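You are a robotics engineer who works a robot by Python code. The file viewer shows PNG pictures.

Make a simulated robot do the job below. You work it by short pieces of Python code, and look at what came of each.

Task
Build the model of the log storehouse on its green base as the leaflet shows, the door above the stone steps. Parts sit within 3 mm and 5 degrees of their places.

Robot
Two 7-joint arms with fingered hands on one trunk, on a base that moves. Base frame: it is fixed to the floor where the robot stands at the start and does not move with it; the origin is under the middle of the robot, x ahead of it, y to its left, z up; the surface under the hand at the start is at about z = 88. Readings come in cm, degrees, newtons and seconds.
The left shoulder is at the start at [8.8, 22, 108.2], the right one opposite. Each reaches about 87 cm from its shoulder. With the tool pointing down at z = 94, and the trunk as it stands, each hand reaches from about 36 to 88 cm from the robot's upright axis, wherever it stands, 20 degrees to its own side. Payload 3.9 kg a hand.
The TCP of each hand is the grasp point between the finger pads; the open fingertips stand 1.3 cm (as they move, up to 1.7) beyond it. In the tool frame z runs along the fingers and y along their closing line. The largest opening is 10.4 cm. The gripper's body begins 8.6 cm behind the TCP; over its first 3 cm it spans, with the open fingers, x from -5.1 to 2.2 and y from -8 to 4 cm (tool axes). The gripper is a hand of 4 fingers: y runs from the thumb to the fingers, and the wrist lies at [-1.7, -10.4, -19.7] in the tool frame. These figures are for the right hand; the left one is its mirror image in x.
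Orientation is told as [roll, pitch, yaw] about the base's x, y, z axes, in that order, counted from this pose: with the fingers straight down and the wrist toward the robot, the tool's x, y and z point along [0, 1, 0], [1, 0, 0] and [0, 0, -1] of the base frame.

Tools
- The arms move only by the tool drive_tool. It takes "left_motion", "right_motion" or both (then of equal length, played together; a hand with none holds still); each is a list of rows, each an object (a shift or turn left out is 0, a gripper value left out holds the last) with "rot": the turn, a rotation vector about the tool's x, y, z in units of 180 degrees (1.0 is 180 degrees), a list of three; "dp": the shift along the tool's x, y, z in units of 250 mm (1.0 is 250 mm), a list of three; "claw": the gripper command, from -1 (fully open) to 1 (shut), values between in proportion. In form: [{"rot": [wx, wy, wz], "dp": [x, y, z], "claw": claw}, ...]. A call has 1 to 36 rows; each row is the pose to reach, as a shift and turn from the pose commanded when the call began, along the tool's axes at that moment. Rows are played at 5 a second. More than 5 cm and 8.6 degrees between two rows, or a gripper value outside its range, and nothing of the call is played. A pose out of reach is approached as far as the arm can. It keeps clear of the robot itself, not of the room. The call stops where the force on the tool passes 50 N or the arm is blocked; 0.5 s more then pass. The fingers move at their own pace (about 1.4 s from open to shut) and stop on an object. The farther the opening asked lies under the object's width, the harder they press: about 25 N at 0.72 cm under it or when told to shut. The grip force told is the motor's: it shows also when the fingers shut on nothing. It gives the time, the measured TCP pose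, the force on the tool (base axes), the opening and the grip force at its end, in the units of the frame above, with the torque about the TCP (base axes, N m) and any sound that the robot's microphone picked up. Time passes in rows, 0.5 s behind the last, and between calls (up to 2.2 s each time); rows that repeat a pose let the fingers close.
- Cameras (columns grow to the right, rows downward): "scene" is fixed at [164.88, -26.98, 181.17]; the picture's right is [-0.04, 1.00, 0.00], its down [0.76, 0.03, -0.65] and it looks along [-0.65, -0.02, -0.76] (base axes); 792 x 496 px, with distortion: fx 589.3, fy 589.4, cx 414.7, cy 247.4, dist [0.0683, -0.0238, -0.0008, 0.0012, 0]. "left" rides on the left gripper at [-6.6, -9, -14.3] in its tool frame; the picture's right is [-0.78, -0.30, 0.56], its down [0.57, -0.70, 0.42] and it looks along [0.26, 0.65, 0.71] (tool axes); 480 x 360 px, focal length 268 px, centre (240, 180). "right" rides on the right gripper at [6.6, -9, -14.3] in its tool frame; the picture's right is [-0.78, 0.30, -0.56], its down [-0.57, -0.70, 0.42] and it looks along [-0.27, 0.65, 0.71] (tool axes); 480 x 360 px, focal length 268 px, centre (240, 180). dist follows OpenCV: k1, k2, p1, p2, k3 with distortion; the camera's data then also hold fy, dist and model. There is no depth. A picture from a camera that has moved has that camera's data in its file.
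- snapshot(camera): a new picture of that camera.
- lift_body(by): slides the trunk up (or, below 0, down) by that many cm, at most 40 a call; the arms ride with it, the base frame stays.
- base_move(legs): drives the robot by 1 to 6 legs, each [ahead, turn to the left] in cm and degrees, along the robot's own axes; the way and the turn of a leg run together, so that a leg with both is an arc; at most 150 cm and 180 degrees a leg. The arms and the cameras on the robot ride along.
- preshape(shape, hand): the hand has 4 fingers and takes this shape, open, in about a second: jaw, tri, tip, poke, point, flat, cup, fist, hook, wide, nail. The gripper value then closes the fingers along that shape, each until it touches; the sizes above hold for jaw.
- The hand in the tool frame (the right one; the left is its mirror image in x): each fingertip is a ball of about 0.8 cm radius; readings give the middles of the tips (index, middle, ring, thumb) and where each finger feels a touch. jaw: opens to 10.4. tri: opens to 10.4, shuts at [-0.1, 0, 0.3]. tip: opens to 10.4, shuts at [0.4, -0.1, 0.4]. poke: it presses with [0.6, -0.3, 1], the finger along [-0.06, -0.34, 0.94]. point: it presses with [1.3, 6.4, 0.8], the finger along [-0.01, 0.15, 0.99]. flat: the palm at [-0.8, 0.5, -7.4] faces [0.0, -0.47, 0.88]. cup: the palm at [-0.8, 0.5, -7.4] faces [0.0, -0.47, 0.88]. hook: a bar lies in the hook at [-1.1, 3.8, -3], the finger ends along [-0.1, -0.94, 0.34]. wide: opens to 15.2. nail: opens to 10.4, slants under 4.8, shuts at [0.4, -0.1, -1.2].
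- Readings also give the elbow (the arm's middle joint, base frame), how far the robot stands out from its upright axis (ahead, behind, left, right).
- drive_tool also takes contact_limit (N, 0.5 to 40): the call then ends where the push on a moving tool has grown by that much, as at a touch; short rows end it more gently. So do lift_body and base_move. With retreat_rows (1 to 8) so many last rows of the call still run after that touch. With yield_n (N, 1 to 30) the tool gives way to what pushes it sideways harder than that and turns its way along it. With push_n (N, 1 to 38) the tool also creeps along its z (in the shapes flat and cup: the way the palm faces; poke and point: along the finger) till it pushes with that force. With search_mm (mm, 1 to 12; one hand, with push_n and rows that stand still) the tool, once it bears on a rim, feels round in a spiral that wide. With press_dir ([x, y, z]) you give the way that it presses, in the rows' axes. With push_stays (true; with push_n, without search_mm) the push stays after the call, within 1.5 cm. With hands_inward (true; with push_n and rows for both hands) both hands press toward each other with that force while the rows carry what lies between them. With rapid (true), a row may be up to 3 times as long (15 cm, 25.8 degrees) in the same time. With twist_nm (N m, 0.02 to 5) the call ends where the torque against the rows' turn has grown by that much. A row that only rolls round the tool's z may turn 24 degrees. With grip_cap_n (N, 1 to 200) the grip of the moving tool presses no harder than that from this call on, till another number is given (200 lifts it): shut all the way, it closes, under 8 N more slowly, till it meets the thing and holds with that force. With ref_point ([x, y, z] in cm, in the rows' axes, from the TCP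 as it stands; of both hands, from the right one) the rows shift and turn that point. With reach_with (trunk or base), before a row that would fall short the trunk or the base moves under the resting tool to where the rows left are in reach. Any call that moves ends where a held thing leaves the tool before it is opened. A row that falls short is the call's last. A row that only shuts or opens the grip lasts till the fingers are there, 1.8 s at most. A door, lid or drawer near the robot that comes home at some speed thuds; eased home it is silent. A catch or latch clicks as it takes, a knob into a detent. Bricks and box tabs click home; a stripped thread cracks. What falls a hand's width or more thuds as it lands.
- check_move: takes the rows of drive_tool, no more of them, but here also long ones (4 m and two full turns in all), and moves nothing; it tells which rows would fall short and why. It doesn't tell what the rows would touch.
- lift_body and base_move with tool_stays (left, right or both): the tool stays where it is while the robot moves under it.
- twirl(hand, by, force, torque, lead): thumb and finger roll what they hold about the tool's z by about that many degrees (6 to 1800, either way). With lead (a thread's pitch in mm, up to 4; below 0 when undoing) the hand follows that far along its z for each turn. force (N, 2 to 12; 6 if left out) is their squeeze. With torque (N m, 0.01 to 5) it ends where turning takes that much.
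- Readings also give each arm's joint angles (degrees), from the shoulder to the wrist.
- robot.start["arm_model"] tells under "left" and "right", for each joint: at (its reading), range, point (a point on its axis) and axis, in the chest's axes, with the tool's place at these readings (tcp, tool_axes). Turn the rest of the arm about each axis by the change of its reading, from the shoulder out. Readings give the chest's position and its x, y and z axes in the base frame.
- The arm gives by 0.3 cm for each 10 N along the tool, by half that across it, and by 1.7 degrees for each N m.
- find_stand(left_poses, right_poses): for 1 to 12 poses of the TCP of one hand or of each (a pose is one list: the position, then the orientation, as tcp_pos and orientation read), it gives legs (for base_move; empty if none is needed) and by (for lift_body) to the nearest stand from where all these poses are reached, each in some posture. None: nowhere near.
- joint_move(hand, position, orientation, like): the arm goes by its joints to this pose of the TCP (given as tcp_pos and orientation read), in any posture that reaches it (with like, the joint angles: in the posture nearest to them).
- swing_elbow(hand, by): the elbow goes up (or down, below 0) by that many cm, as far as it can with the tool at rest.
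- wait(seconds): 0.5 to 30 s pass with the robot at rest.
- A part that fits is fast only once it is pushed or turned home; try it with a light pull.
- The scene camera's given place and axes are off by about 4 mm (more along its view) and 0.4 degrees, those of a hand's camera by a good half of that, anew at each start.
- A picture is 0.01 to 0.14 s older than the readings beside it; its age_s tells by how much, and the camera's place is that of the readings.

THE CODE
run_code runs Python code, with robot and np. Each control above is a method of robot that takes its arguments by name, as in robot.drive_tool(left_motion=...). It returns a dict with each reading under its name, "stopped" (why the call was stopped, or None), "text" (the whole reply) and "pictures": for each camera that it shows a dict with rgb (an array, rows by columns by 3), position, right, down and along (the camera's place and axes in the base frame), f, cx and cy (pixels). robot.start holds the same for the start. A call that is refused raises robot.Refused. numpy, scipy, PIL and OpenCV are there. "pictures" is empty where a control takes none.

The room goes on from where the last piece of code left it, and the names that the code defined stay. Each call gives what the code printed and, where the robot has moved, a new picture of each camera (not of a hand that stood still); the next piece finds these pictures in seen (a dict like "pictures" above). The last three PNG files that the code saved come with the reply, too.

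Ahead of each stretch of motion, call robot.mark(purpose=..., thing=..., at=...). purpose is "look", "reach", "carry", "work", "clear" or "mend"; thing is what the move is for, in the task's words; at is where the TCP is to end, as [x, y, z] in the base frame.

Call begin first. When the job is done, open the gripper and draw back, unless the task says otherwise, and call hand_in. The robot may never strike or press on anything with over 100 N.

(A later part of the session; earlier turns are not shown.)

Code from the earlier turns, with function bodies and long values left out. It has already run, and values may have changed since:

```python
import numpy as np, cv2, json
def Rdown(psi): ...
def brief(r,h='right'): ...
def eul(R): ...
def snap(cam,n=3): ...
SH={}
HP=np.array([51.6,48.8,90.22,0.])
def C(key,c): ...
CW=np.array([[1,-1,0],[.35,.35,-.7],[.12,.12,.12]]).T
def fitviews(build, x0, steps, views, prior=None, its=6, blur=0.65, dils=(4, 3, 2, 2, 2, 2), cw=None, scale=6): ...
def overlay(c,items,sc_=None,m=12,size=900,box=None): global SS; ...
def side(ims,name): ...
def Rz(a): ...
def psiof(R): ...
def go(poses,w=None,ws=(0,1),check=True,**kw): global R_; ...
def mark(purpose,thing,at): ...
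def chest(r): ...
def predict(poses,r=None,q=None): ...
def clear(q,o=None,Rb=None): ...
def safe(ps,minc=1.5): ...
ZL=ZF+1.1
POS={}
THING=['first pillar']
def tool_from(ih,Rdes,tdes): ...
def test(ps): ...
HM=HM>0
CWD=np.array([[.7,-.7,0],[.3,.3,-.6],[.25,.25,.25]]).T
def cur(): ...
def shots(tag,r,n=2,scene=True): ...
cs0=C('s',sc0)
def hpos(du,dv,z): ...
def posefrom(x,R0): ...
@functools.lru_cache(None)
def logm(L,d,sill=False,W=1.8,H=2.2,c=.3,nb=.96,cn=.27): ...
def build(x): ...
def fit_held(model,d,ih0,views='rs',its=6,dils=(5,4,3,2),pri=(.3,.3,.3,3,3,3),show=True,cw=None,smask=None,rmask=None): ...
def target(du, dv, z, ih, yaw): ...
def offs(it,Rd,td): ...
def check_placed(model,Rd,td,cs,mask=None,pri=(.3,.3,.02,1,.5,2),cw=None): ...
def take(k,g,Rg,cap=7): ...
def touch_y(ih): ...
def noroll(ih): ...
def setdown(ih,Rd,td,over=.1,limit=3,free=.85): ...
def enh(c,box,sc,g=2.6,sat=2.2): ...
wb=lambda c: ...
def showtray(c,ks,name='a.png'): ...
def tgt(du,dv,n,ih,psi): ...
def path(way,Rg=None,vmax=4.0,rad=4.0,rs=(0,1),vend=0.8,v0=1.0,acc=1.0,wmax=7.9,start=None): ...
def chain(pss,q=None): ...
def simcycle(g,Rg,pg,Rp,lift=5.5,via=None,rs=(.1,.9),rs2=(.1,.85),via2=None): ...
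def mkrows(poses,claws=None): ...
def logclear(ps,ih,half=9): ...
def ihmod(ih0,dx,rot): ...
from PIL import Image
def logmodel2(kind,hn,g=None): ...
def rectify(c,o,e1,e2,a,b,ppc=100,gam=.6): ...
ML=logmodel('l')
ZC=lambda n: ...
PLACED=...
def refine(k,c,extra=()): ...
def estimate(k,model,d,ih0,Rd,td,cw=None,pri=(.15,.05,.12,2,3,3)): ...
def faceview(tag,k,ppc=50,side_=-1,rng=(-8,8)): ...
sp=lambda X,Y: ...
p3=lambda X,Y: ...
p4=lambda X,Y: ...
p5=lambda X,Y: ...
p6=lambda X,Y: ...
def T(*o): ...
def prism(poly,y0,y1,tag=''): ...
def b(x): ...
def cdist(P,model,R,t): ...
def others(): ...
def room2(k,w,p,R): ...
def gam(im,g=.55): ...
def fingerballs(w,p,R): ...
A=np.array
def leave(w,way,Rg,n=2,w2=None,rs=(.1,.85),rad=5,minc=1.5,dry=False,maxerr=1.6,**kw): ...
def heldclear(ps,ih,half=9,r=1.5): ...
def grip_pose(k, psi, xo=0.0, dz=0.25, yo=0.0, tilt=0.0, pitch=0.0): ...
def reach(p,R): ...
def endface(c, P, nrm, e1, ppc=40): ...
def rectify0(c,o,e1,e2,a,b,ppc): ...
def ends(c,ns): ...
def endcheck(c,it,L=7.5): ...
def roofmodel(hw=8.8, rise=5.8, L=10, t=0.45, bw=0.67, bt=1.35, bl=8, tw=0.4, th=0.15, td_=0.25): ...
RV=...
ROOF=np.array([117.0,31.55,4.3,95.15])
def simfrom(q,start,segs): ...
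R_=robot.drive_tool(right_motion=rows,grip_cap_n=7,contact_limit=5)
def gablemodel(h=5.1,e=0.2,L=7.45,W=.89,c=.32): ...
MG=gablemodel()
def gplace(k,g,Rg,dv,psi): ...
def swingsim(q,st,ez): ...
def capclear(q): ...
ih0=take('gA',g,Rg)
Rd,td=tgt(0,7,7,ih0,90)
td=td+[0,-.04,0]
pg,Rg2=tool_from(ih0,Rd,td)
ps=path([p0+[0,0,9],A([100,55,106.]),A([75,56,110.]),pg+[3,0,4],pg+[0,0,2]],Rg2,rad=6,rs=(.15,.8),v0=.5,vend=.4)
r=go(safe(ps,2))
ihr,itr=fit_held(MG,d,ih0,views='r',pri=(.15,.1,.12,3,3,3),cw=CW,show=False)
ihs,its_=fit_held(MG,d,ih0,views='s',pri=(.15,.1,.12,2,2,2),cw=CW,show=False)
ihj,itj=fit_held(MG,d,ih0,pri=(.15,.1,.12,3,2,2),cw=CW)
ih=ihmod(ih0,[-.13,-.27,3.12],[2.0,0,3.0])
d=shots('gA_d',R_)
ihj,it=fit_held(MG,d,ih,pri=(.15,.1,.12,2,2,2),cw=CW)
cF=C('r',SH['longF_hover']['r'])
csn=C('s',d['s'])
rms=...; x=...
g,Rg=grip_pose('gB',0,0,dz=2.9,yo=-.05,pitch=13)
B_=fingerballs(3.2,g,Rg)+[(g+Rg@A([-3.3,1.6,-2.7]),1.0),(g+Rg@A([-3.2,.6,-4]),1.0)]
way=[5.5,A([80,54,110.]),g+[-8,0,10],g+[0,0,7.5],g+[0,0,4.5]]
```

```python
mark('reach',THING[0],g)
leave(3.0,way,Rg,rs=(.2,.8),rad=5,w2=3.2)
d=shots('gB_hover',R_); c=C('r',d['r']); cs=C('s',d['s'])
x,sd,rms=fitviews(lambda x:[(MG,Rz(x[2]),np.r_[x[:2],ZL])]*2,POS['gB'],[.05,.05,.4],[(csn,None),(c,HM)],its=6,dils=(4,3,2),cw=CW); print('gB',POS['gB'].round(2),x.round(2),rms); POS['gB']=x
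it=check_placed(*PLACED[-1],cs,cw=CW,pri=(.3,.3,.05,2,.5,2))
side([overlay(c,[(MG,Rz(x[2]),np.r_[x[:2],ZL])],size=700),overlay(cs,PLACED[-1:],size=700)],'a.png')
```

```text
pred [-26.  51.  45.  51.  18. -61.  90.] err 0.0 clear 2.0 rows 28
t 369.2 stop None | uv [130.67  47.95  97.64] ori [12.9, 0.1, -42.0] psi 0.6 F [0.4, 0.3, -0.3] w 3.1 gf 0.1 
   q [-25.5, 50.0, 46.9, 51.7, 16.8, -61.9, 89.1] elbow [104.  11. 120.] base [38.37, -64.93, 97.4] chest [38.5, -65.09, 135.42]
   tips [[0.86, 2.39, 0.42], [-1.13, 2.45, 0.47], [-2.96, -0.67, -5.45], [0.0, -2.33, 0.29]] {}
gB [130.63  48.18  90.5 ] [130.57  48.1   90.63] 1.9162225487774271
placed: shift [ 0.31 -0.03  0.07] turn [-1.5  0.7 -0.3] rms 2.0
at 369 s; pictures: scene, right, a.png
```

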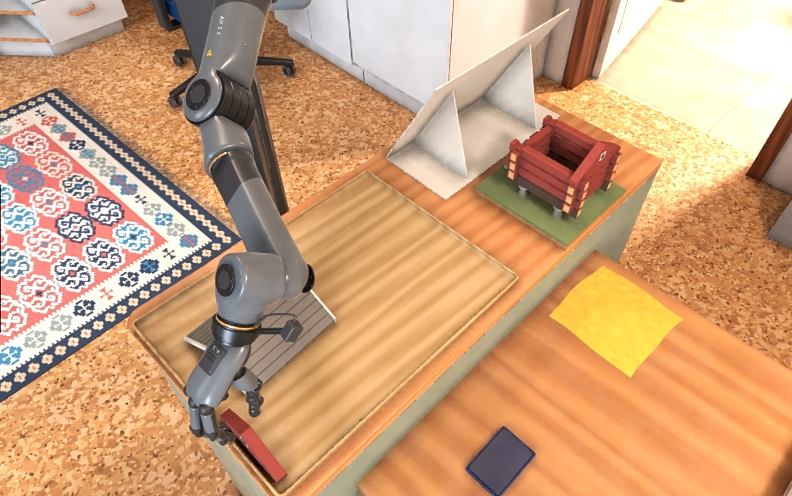

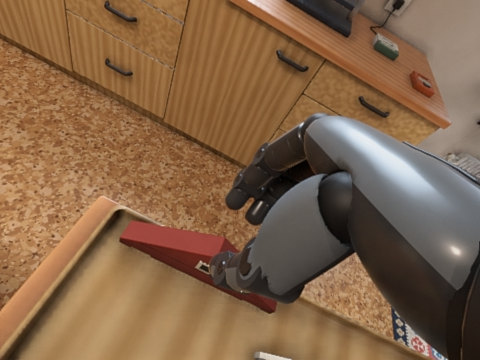

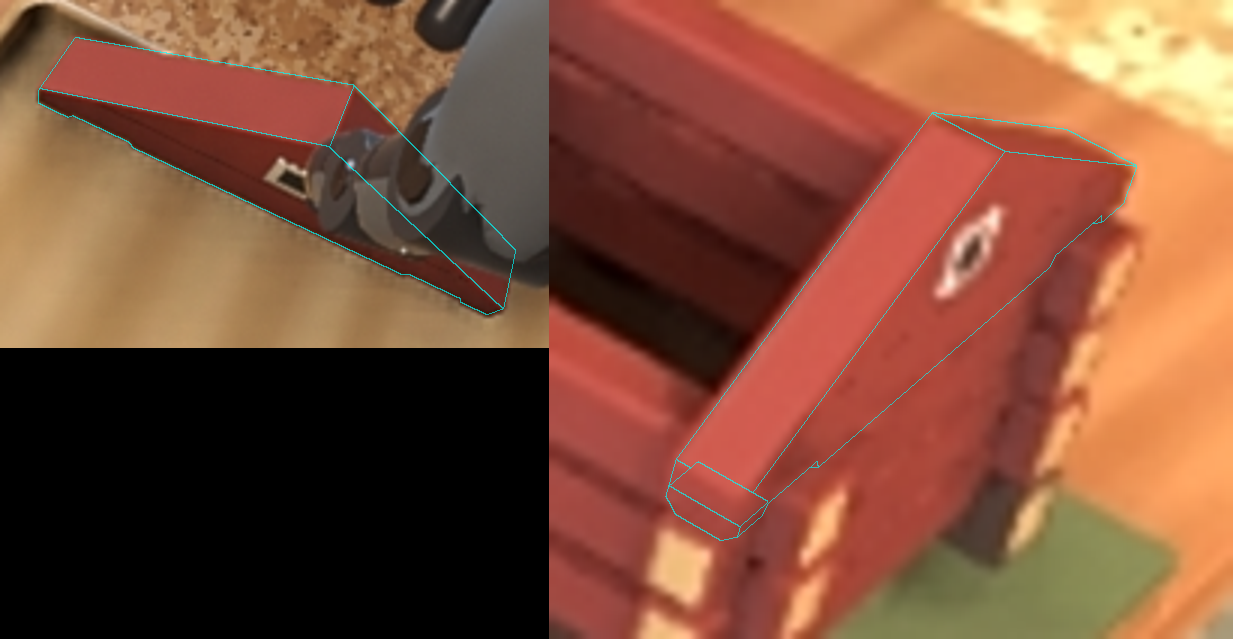

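```python
g,Rg=grip_pose('gB',0,0,dz=2.9,yo=-.05,pitch=13)
ih0=take('gB',g,Rg); print(ih0[1].round(2))
p0,R0=cur()
Rd,td=tgt(0,-7,7,ih0,90); td=td+[0,-.04,0]; pg,Rg2=tool_from(ih0,Rd,td); print(pg,td,psiof(Rg2))
for way,rs in(([p0+[0,0,10],A([105,48,106.]),A([76,46,111.]),pg+[3,0,4.5],pg+[0,0,2]],(.12,.65)),):
    ps=path(way,Rg2,rad=6,rs=rs,v0=.5,vend=.4)
    chain([ps,path([pg],Rg2,vmax=1,start=ps[-1])]); test(ps); print(heldclear(ps,ih0,7.5),logclear(ps,ih0,7.5))
    for a,(p,R) in list(zip(predict(ps),ps))[-11:]: print(p.round(0),a[2][3].round(0),capclear(a[0]))
```

```text
t 371.7 stop None | uv [130.67  48.05  92.86] ori [12.9, 0.0, -42.0] psi 0.6 F [-0.2, -0.3, -0.3] w 1.44 gf 7.5 
   q [-19.4, 50.9, 41.8, 39.8, 15.2, -53.6, 90.4] elbow [102.  13. 119.] base [38.37, -64.93, 97.4] chest [38.52, -65.08, 135.42]
   tips [[0.79, 1.4, 0.38], [-1.11, 1.24, 0.44], [-2.98, -0.72, -5.68], [-0.04, -1.71, 0.27]] {'right_touch': [[0.79, 0.83, 0.38], [-1.11, 0.76, 0.45], None, [-0.03, -1.01, 0.24]]}
   at [130.73  48.05  92.9 ] aim [130.62  48.02  92.95]
[-0.67 -0.11  3.13]
[ 51.63288694  41.91057816 105.75314045] [ 51.58399566  41.80552883 102.55      ] 90.11716814508732
  seg 27 err 0.0 clear 2.5 elbow z 118 [ 10.  52. -18. 117.  18. -86.  87.] dq 11 |j6| 54
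  seg 3 err 0.0 clear 1.3 elbow z 117 [  9.  51. -19. 115.  16. -84.  87.] dq 1 |j6| 84
pred [ 10.  52. -18. 117.  18. -86.  87.] err 0.0 clear 2.5 rows 27 dq 11.0 min|j6| 54.0 | every row is in reach
{'roof': 2.8} 12.2
[ 83.  46. 110.] [106.   6. 120.] [32.8, 29.4, 16.5, 15.8, 18.9, 15.7]
[ 79.  46. 110.] [105.   8. 120.] [32.2, 27.5, 14.3, 13.6, 16.2, 13.9]
[ 75.  46. 111.] [104.  10. 120.] [31.3, 25.3, 12.0, 11.3, 13.6, 12.5]
[ 71.  45. 111.] [102.  12. 120.] [30.1, 22.9, 10.0, 9.3, 11.2, 11.8]
[ 68.  44. 111.] [101.  14. 119.] [28.7, 20.3, 8.4, 7.8, 9.2, 11.2]
[ 64.  44. 111.] [ 99.  16. 119.] [26.8, 17.6, 7.2, 7.1, 8.1, 10.7]
[ 60.  43. 110.] [ 96.  19. 119.] [24.4, 14.5, 6.3, 6.8, 7.4, 10.2]
[ 56.  42. 110.] [ 94.  20. 119.] [21.7, 11.5, 5.2, 6.4, 6.6, 9.6]
[ 54.  42. 109.] [ 92.  21. 118.] [19.5, 9.1, 4.1, 5.6, 5.8, 8.7]
[ 52.  42. 108.] [ 90.  21. 118.] [18.2, 7.7, 3.1, 4.7, 5.2, 7.8]
[ 52.  42. 108.] [ 90.  21. 118.] [17.7, 7.1, 2.6, 4.1, 4.8, 7.3]
at 372 s; pictures: scene, right
```

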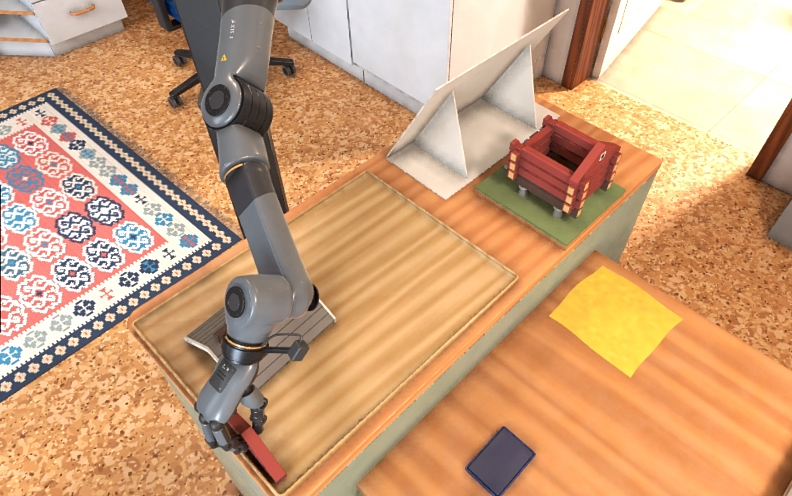

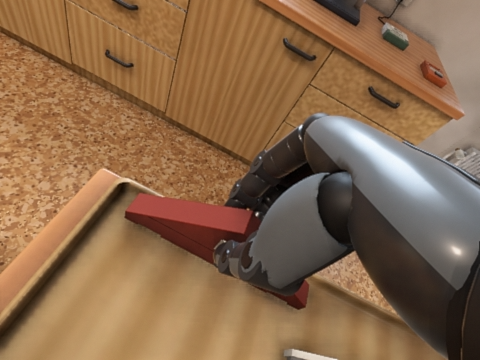

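```python
mark('carry',THING[0],pg)
ps=path([p0+[0,0,10],A([105,48,106.]),pg+[15,2.5,5]],Rg2,rad=6,rs=(.15,.8),v0=.5,vend=.6)
r=go(safe(ps,4)); assert r['stopped'] is None
R_=robot.swing_elbow(hand='right',by=float(125.5-R_['right_elbow'][2])); brief(R_)
ps=path([pg+[3,.3,4.3],pg+[0,0,2]],Rg2,rad=4,v0=.8,vend=.4)
r=go(safe(ps,2.5)); o_,Rb_=chest(R_); print('clear',capclear(R_['right_joint angles']))
d=shots('gB_h',R_)
g_,_=fit_held(MG,dict(SH['gB_grip'],s=d['s']),ih0,views='r',pri=(.15,.1,.12,3,3,3),cw=CW,show=False)
ihr,itr=fit_held(MG,d,ih0,views='r',pri=(.15,.1,.12,3,3,3),cw=CW,show=False); offs(itr,Rd,td)
ihs,its_=fit_held(MG,d,ih0,views='s',pri=(.15,.1,.12,2,2,2),cw=CW,show=False); offs(its_,Rd,td)
ihj,itj=fit_held(MG,d,ih0,pri=(.15,.1,.12,3,2,2),cw=CW); offs(itj,Rd,td); print(touch_y(ih0))
```

```text
pred q [-16.  53.  13. 127.  28. -81.  71.] err 0.0 clear 7.5 rows 22 max dq 11.0
t 376.6 stop None | uv [ 66.37  44.57 110.5 ] ori [12.9, -0.3, 47.5] psi 90.1 F [0.1, -0.6, -0.9] w 1.3 gf 6.9 
   q [-17.1, 56.0, 11.3, 127.2, 28.6, -79.2, 73.7] elbow [101.  15. 120.] base [38.37, -64.93, 97.4] chest [38.48, -65.06, 135.42]
   tips [[0.87, 1.35, 0.31], [-1.11, 1.19, 0.42], [-2.98, -0.47, -6.37], [-0.04, -1.71, 0.27]] {'right_touch': [[0.72, 0.81, 0.32], [-1.15, 0.63, 0.38], None, [-0.05, -1.09, 0.28]]} torque [-0.01, -0.04, 0.02]
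t 377.6 stop None | uv [ 66.38  44.6  110.49] ori [13.0, -0.2, 47.5] psi 90.1 F [0.2, 0.1, -0.9] w 1.3 gf 7.5 
   q [-21.8, 65.9, 11.1, 127.6, 33.0, -73.6, 81.3] elbow [103.  17. 125.] base [38.37, -64.93, 97.4] chest [38.57, -65.16, 135.4]
pred q [ 13.  62. -24. 118.  24. -82.  95.] err 0.0 clear 3.7 rows 7 max dq 9.0
t 379.3 stop None | uv [ 51.8   42.01 107.79] ori [12.9, -0.3, 47.5] psi 90.1 F [0.1, 0.3, -0.8] w 1.06 gf 7.2 
   q [12.4, 60.7, -23.3, 117.7, 23.2, -83.1, 93.8] elbow [ 91.  23. 121.] base [38.37, -64.93, 97.4] chest [38.67, -65.12, 135.48]
   tips [[0.75, 1.41, 0.41], [-1.11, 1.19, 0.42], [-2.98, -0.47, -6.37], [-0.04, -1.71, 0.27]] {'right_touch': [[0.8, 0.74, 0.35], [-1.15, 0.74, 0.39], None, [-0.03, -1.07, 0.3]]} torque [-0.01, 0.03, 0.0]
clear [19.2, 8.8, 3.6, 3.9, 5.0, 7.3]
fit change (tool axes) [-0.03 -0.16 -0.17 -1.8  -1.28  2.23] rms 1.8 in tool [-0.69 -0.27  2.96]
fit change (tool axes) [-0.19 -0.25 -0.18  0.44  0.94  3.58] rms 1.8 in tool [-0.86 -0.36  2.96]
part - place: shift [ 0.37 -0.11  2.16] turn about u,v,z [-1.   0.9 -3.5]
fit change (tool axes) [-0.05 -0.13 -0.09  1.5  -1.53  4.78] rms 2.2 in tool [-0.71 -0.24  3.04]
part - place: shift [0.21 0.01 2.11] turn about u,v,z [-2.3 -1.6 -4.5]
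fit change (tool axes) [-0.16 -0.2  -0.07 -0.01 -0.1   3.96] rms 1.8 in tool [-0.83 -0.31  3.06]
part - place: shift [ 0.32 -0.06  2.06] turn about u,v,z [-0.6 -0.2 -4. ]
-0.17000000000000004
at 379 s; pictures: scene, right, a.png
```

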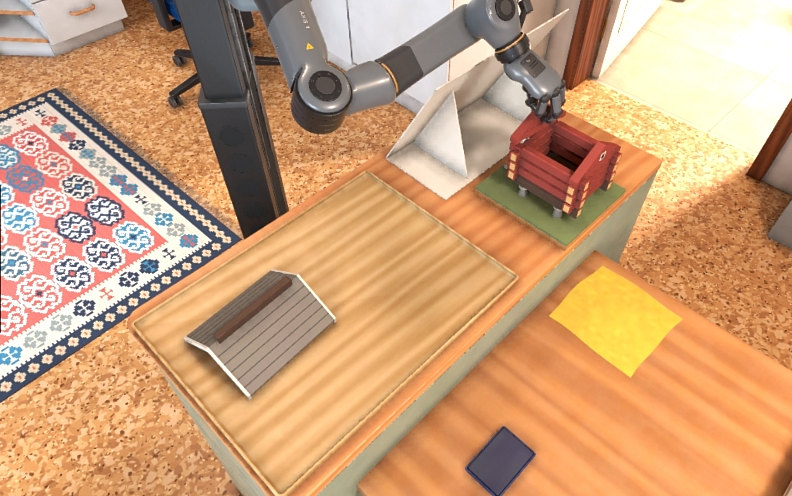

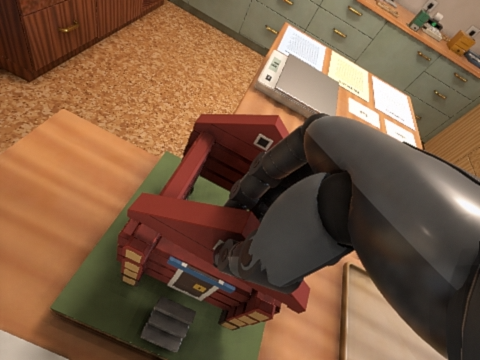

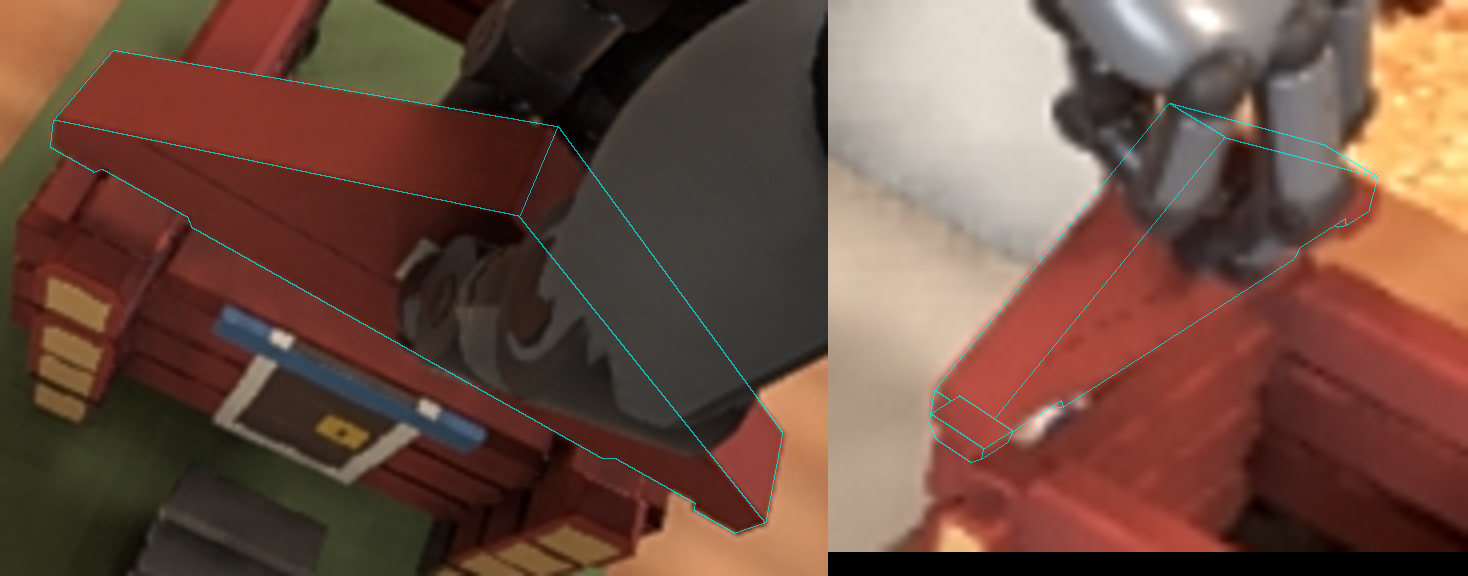

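```python
c=C('r',d['r']); ims=[]
for n in(0,2,4,6):
    for s in(-1,1):
        r=endface(c,hpos(5.5*s,-9,ZC(n)),None,[1,0,0]); print(n,'left' if s<0 else 'right','du,dz',r[0],'area',r[1]); ims.append(Image.fromarray(r[2].astype(np.uint8)))
side(ims,'b.png')
nom=[(ML,Rz(90+HP[3]),hpos(5.5*s,0,ZC(6))) for s in(-1,1)]+[(MG,Rz(HP[3]),hpos(0,7,ZC(7)))]
overlay(c,nom,4,box=(100,100,330,340)).save('a.png')
```

```text
0 left du,dz [ 0.03 -0.31] area 2.27
0 right du,dz [ 0.34 -0.22] area 3.03
2 left du,dz [0.02 0.02] area 2.66
2 right du,dz [0.32 0.03] area 3.58
4 left du,dz [ 0.02 -0.46] area 2.02
4 right du,dz [ 0.37 -0.09] area 3.11
6 left du,dz [-0.06 -0.26] area 2.24
6 right du,dz [ 0.35 -0.51] area 1.99
at 379 s; pictures: b.png, a.png
```

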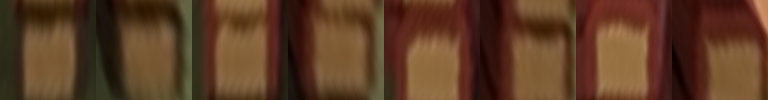

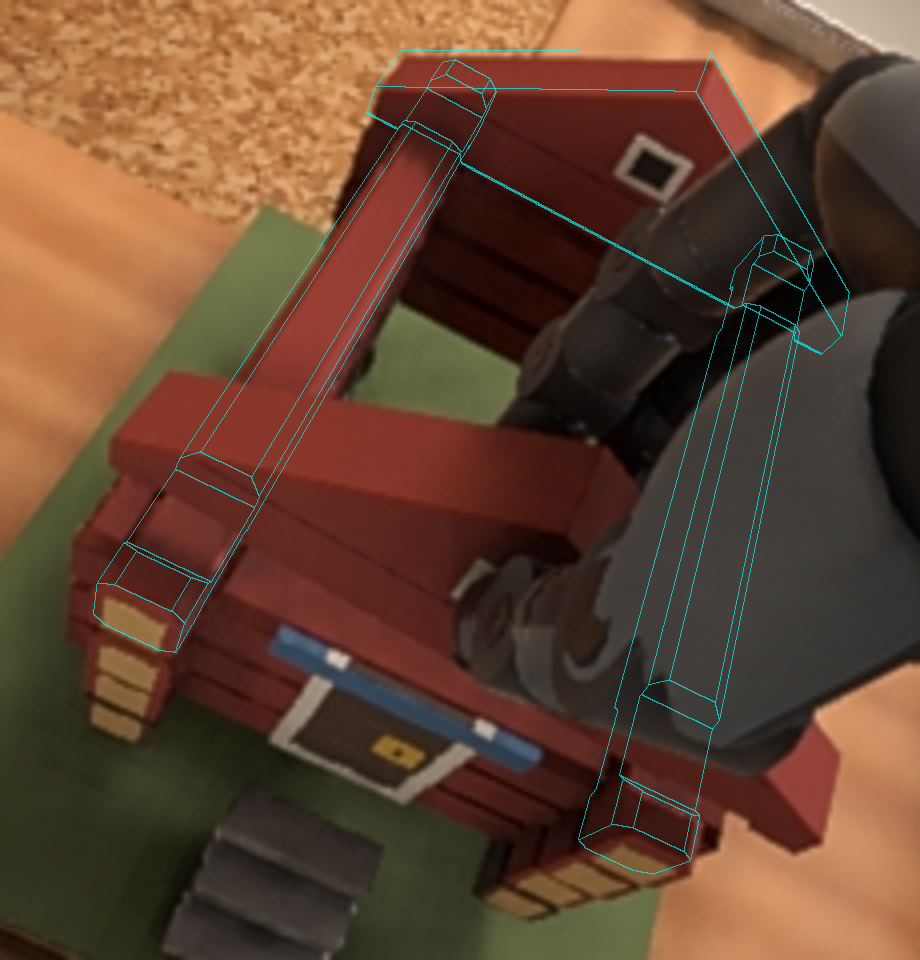

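```python
ih=ihmod(ih0,[-.8,-.28,3.07],[1.0,0,3.6]); td[1]-=.04
setdown(ih,Rd,td,free=1.25)
d=shots('gB_d',R_); ihj,it=fit_held(MG,d,ih,pri=(.15,.1,.12,2,2,2),cw=CW); offs(it,Rd,td); ends(C('s',d['s']),[5]); print(capclear(R_['right_joint angles']))
```

```text
pred q [ 11.  60. -26. 116.  20. -78.  93.] err 0.0 clear 1.3 rows 9 max dq 2.0
t 381.4 stop None | uv [ 51.61  41.75 105.74] ori [12.8, -1.8, 50.8] psi 93.4 F [0.3, 1.0, 1.7] w 1.06 gf 7.3 
   q [10.4, 60.3, -24.9, 116.7, 20.2, -77.8, 92.1] elbow [ 92.  23. 121.] base [38.37, -64.93, 97.4] chest [38.68, -65.16, 135.48]
   tips [[0.75, 1.41, 0.41], [-1.11, 1.19, 0.42], [-2.98, -0.47, -6.37], [-0.04, -1.71, 0.27]] {'right_touch': [[0.77, 0.75, 0.45], [-1.13, 0.69, 0.35], None, [0.06, -1.13, 0.28]]} torque [-0.08, 0.02, 0.07]
tool - aim [ 0.1  -0.2   0.04] [-0.1 -0.1  0.1]
fit change (tool axes) [-0.03 -0.05 -0.01  0.69  3.24 -0.29] rms 2.0 in tool [-0.83 -0.33  3.06]
part - place: shift [ 0.14 -0.25  0.04] turn about u,v,z [-0.9  3.1  0.6]
5 front dv,dz [-0.14  0.03] area 2.09
5 back dv,dz [-0.17 -0.02] area 2.07
[19.7, 9.0, 2.0, 1.6, 3.4, 5.0]
at 381 s; pictures: scene, right, a.png
```

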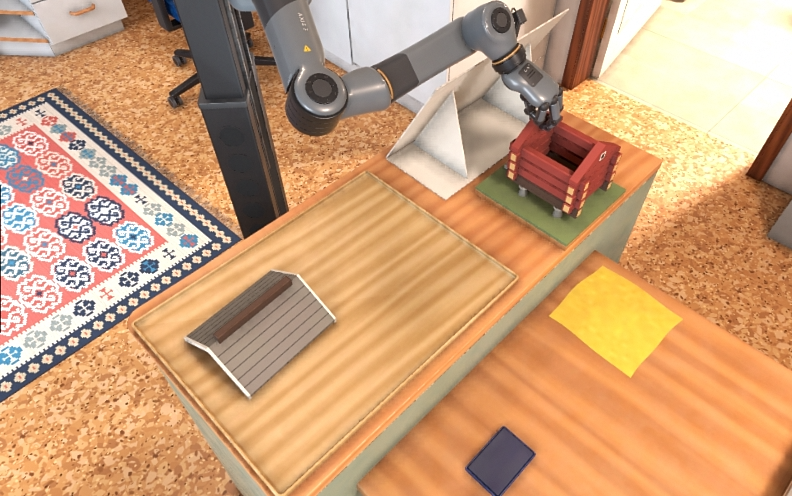

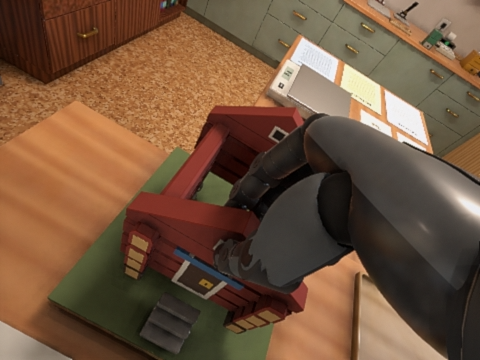

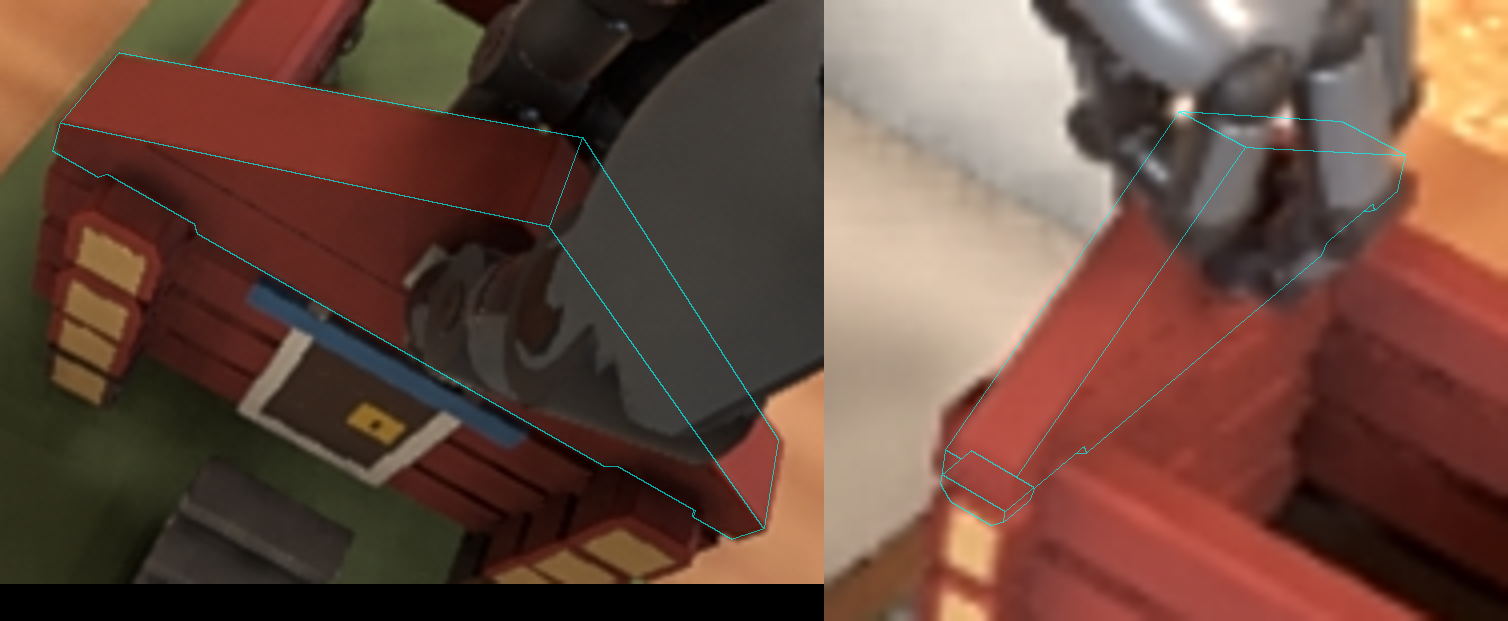

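```python
p0,R0=cur()
go([(p0+A(a),R0) for a in[(-.04,.1,.02),(-.08,.2,0),(-.08,.2,-.1),(-.08,.2,-.2)]],contact_limit=3); print('went',(cur()[0]-p0).round(2))
d=shots('gB_d2',R_); ihj,it=fit_held(MG,d,ihj,pri=(.15,.1,.12,2,3,2),cw=CW); offs(it,Rd,td); ends(C('s',d['s']),[5])
ihs,its_=fit_held(MG,d,ih,views='s',pri=(.15,.1,.12,2,3,2),cw=CW,show=False); offs(its_,Rd,td)
c=C('r',d['r'])
side([gam(rectify(c,hpos(0,-7.9,0)*[1,1,0],[1,0,0],[0,0,1],(-9,9),(96,108),ppc=70,gam=.75),1)],'b.png')
```

```text
t 382.4 stop None | uv [ 51.51  41.88 105.66] ori [12.8, -1.7, 51.0] psi 93.6 F [0.7, -1.7, 3.0] w 1.07 gf 6.8 
   q [10.7, 60.2, -25.1, 116.2, 20.2, -77.7, 92.0] elbow [ 92.  23. 121.] base [38.37, -64.93, 97.4] chest [38.57, -65.25, 135.4]
   tips [[0.75, 1.41, 0.41], [-1.11, 1.19, 0.42], [-2.98, -0.47, -6.37], [-0.04, -1.71, 0.27]] {'right_touch': [[0.73, 0.71, 0.34], [-1.1, 0.67, 0.42], None, [-0.1, -1.14, 0.32]]} torque [0.0, 0.0, 0.01]
went [-0.07  0.15 -0.03]
fit change (tool axes) [-0.02 -0.06 -0.1   0.75  0.15  0.01] rms 2.0 in tool [-0.85 -0.39  2.96]
part - place: shift [ 0.11 -0.17  0.1 ] turn about u,v,z [-1.7  3.2  0.9]
5 front dv,dz [-0.13  0.05] area 2.09
5 back dv,dz [-0.17 -0.01] area 2.08
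fit change (tool axes) [-0.16  0.02  0.17  2.56 -0.08  1.73] rms 2.2 in tool [-0.96 -0.26  3.24]
part - place: shift [ 0.15 -0.02 -0.19] turn about u,v,z [-3.  -0.3 -0.9]
at 382 s; pictures: scene, a.png, b.png
```

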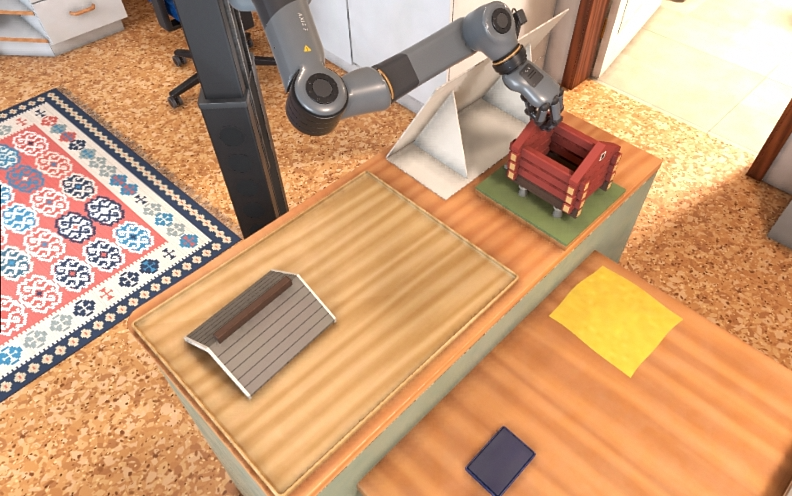

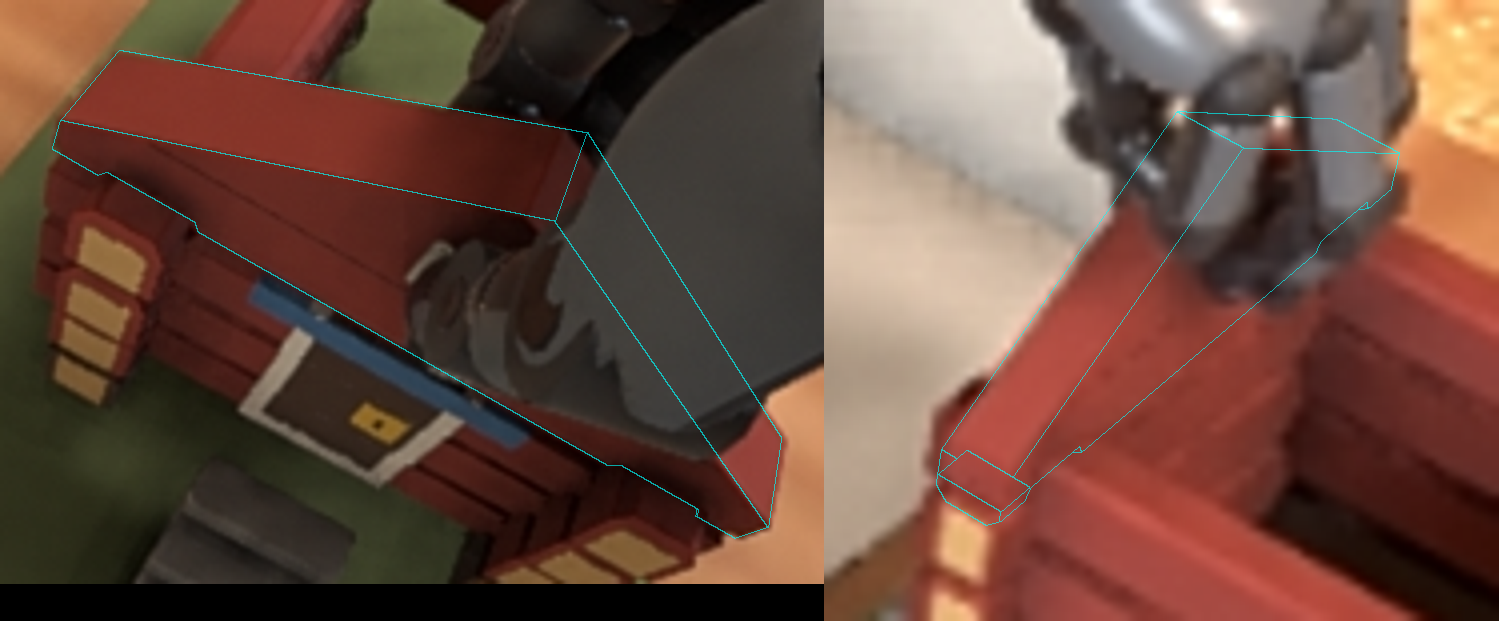

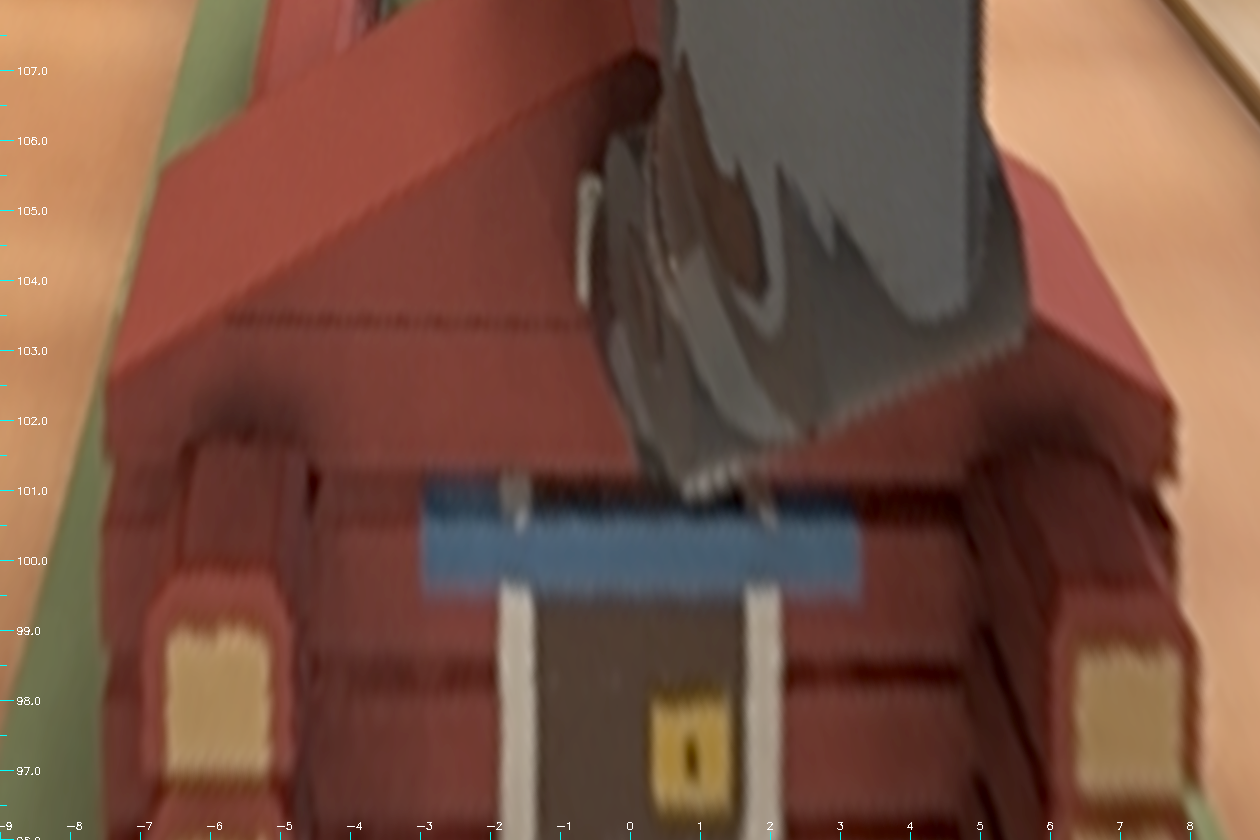

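```python
PLACED.append((MG,Rd,np.r_[td[:2],ZC(7)]))
csr=C('s',dict(snap('scene',4))); RR=Rz(ROOF[2]); o=ROOF[[0,1,3]]
ims=[rectify(c_,o+[0,0,1.35],RR[:,0],RR[:,1],(-11,11),(-2.5,2.5),ppc=60,gam=.7) for c_ in(csr,cF,C('r',SH['longF_lift']['r']),RV['doorT_hover'],RV['doorT_grip'])]
W=Image.new('RGB',(1320,300*5))
for i,im in enumerate(ims): W.paste(im,(0,300*i))
W.save('a.png')
ims=[rectify(RV['doorT_hover'],o+RR[:,1]*.7,RR[:,0],[0,0,1],(-11,-3),(-2,2.5),ppc=90,gam=.6),rectify(RV['pil3_hover'],o-RR[:,1]*.7,RR[:,0],[0,0,1],(-11,-3),(-2,2.5),ppc=90,gam=.6)]
side(ims,'b.png')
def roofgrip(psi=94,xo=0,h=.5,yo=-.05):
    R=Rdown(ROOF[2]+90+180*np.round((psi-ROOF[2]-90)/180)); return ROOF[[0,1,3]]+[0,0,h]-R@[xo,yo,.36],R
g,Rg=roofgrip(); st=cur(); q=np.array(R_['right_joint angles']); pR=hpos(0,0,109.6)
q2,st2=simfrom(q,st,[([st[0]+[0,0,5.5],A([76,46,110.]),g+[-8,3,8],g+[0,0,7],g],Rg,(.1,.8)),([g+[0,0,10],A([92,46,114.]),A([68,49,118.]),pR+[0,0,8.3],pR+[0,0,2],pR],Rdown(180),(.1,.75))])
leave(3.0,[5.5,A([76,46,110.]),g+[-8,3,8],g+[0,0,7],g],Rg,rs=(.1,.8),rad=5,dry=True)
```

```text
seg 23 err 0.0 clear 2.4 elbow z 122 [-59.  20.  54. 104.  68. -48. -17.] dq 10 |j6| 48
  seg 25 err 0.0 clear 14.3 elbow z 129 [ 31.  71. -24.  87.  93. -63. -30.] dq 14 |j6| 48
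pred [-59.  20.  54. 104.  68. -48. -17.] err 0.0 clear 1.5 rows 25 dq 10.0 min|j6| 48.0 | every row is in reach
at 382 s; pictures: scene, a.png, b.png
```

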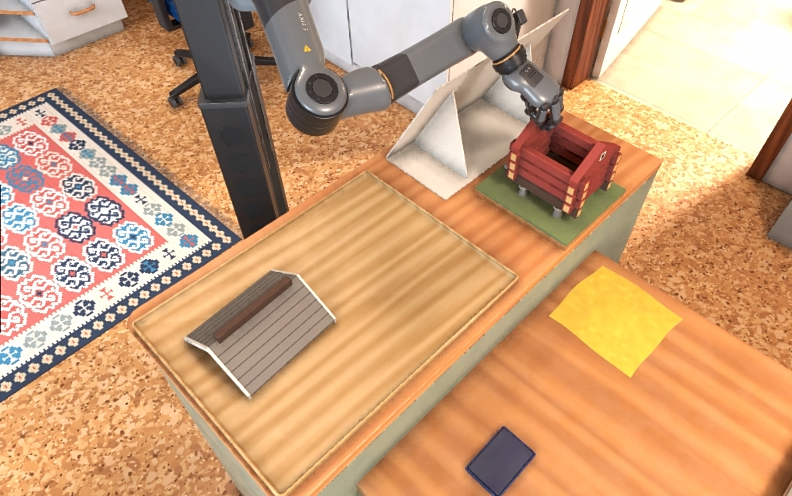

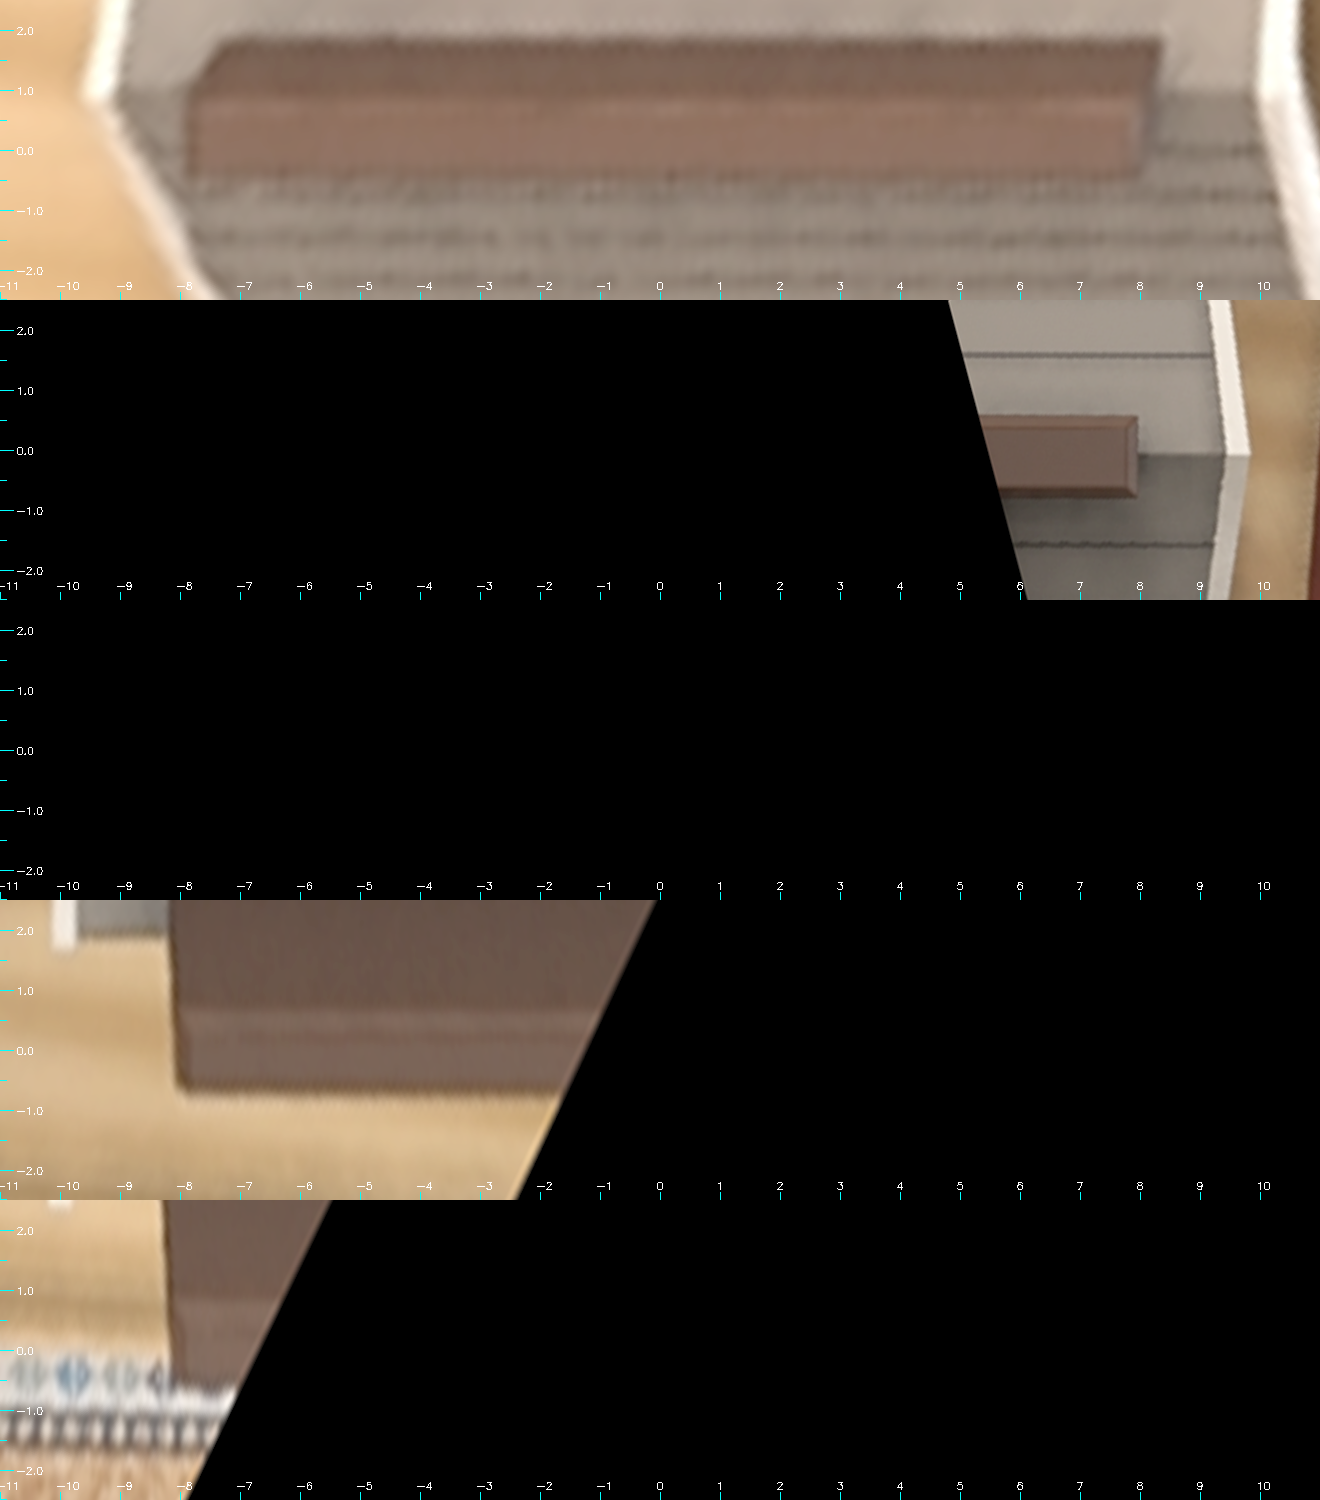

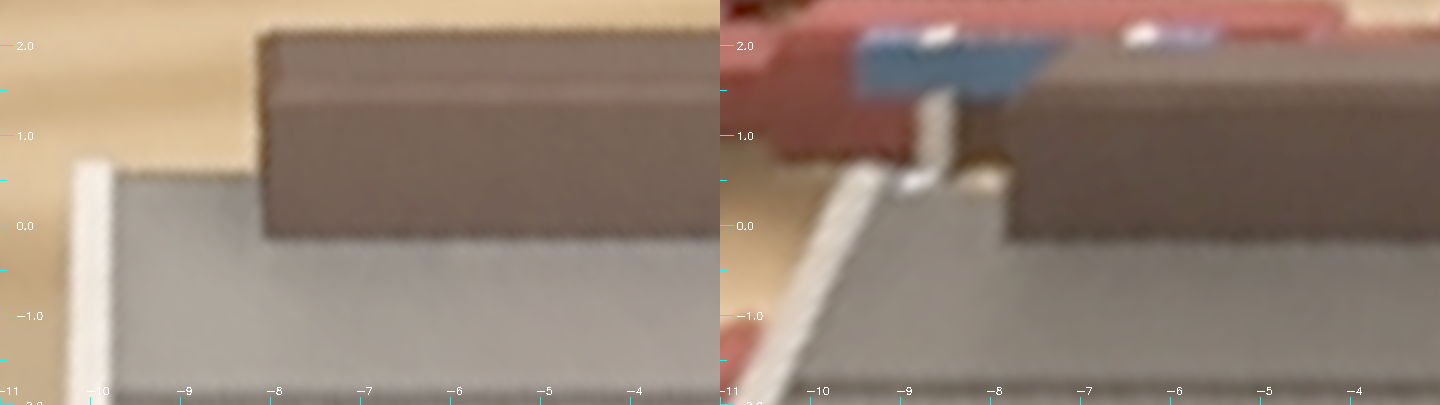

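```python
ims=[rectify(c_,o+[0,0,1.55],RR[:,0],RR[:,1],(-11,11),(-2.5,2.5),ppc=60,gam=.7) for c_ in(cs0,csr)]
W=Image.new('RGB',(1320,600))
for i,im in enumerate(ims): W.paste(im,(0,300*i))
W.save('a.png')
MRF=roofmodel(L=10.1,bw=.7,bt=1.47); 
def bR(x): return [(MRF,Rz(x[2]),np.r_[x[:2],x[3]])]
for nm,c_ in(('start',cs0),('now',csr)):
    x,sd,rms=fitviews(bR,np.r_[ROOF[:3],95.2],[.05,.05,.3,.05],[(c_,None)],prior=(np.r_[ROOF[:3],95.2],[.5,.5,2,.01]),its=6,dils=(3,2),cw=CWD); print(nm,x.round(2),rms)
```

```text
start [117.02  31.51   4.28  95.21] 2.456946197650024
now [117.03  31.53   4.33  95.22] 2.44972639929059
at 382 s; pictures: a.png
```

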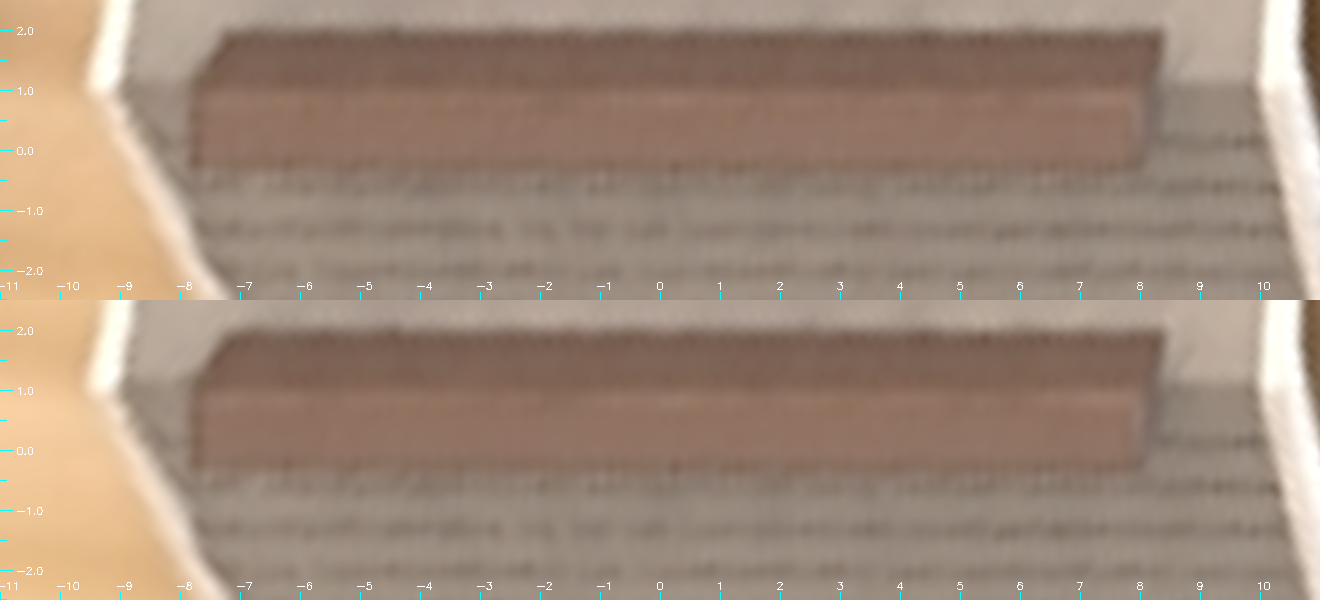

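```python
ROOF=np.array([117.02,31.55,4.3,95.18]); g,Rg=roofgrip(h=.5)
THING[0]='roof'; mark('reach',THING[0],g)
leave(3.0,[5.5,A([76,46,110.5]),g+[-8,3,8],g+[0,0,7],g+[0,0,3.5]],Rg,rs=(.12,.8),rad=5,minc=1.3)
d=shots('roof_hover',R_); c=C('r',d['r']); cs=C('s',d['s'])
for it in PLACED[-2:]: check_placed(*it,cs,cw=CW,pri=(.1,.3,.05,2,.5,2))
ends(cs,[5])
side([overlay(c,[(MRF,Rz(ROOF[2]),ROOF[[0,1,3]])],2,box=(0,0,480,360)),overlay(cs,[(MG,Rz(HP[3]),hpos(0,7*s,ZC(7))) for s in(-1,1)],size=800)],'a.png')
RR=Rz(ROOF[2]); o=ROOF[[0,1,3]]; OFFP=0.
side([rectify(c,o+[0,0,1.5],RR[:,0],RR[:,1],(-11,2),(-2.5,2.5),ppc=60,gam=.7),rectify(c,o-RR[:,1]*.7,RR[:,0],[0,0,1],(-11,2),(-2.5,2.5),ppc=60,gam=.7)],'b.png')
```

```text
pred [-61.  20.  57. 108.  70. -51. -14.] err 0.0 clear 1.5 rows 24
t 388.7 stop None | uv [117.07  31.64  99.18] ori [0.3, 0.0, 51.8] psi 94.4 F [-0.4, 0.1, 0.0] w 2.81 gf 0.0 
   q [-49.7, 14.5, 65.5, 106.9, 63.6, -62.2, -20.1] elbow [104. -10. 118.] base [38.37, -64.93, 97.4] chest [38.56, -65.1, 135.46]
   tips [[0.96, 2.34, 0.34], [-1.09, 2.28, 0.43], [-3.04, -0.73, -5.45], [0.03, -2.4, 0.31]] {}
placed: shift [ 0.17 -0.12 -0.05] turn [-1.7  0.8 -0.2] rms 2.0
placed: shift [0.21 0.06 0.05] turn [-2.1  0.7 -0.9] rms 2.1
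5 front dv,dz [-0.13  0.05] area 2.11
5 back dv,dz [-0.16 -0.02] area 2.07
at 389 s; pictures: scene, right, a.png, b.png
```

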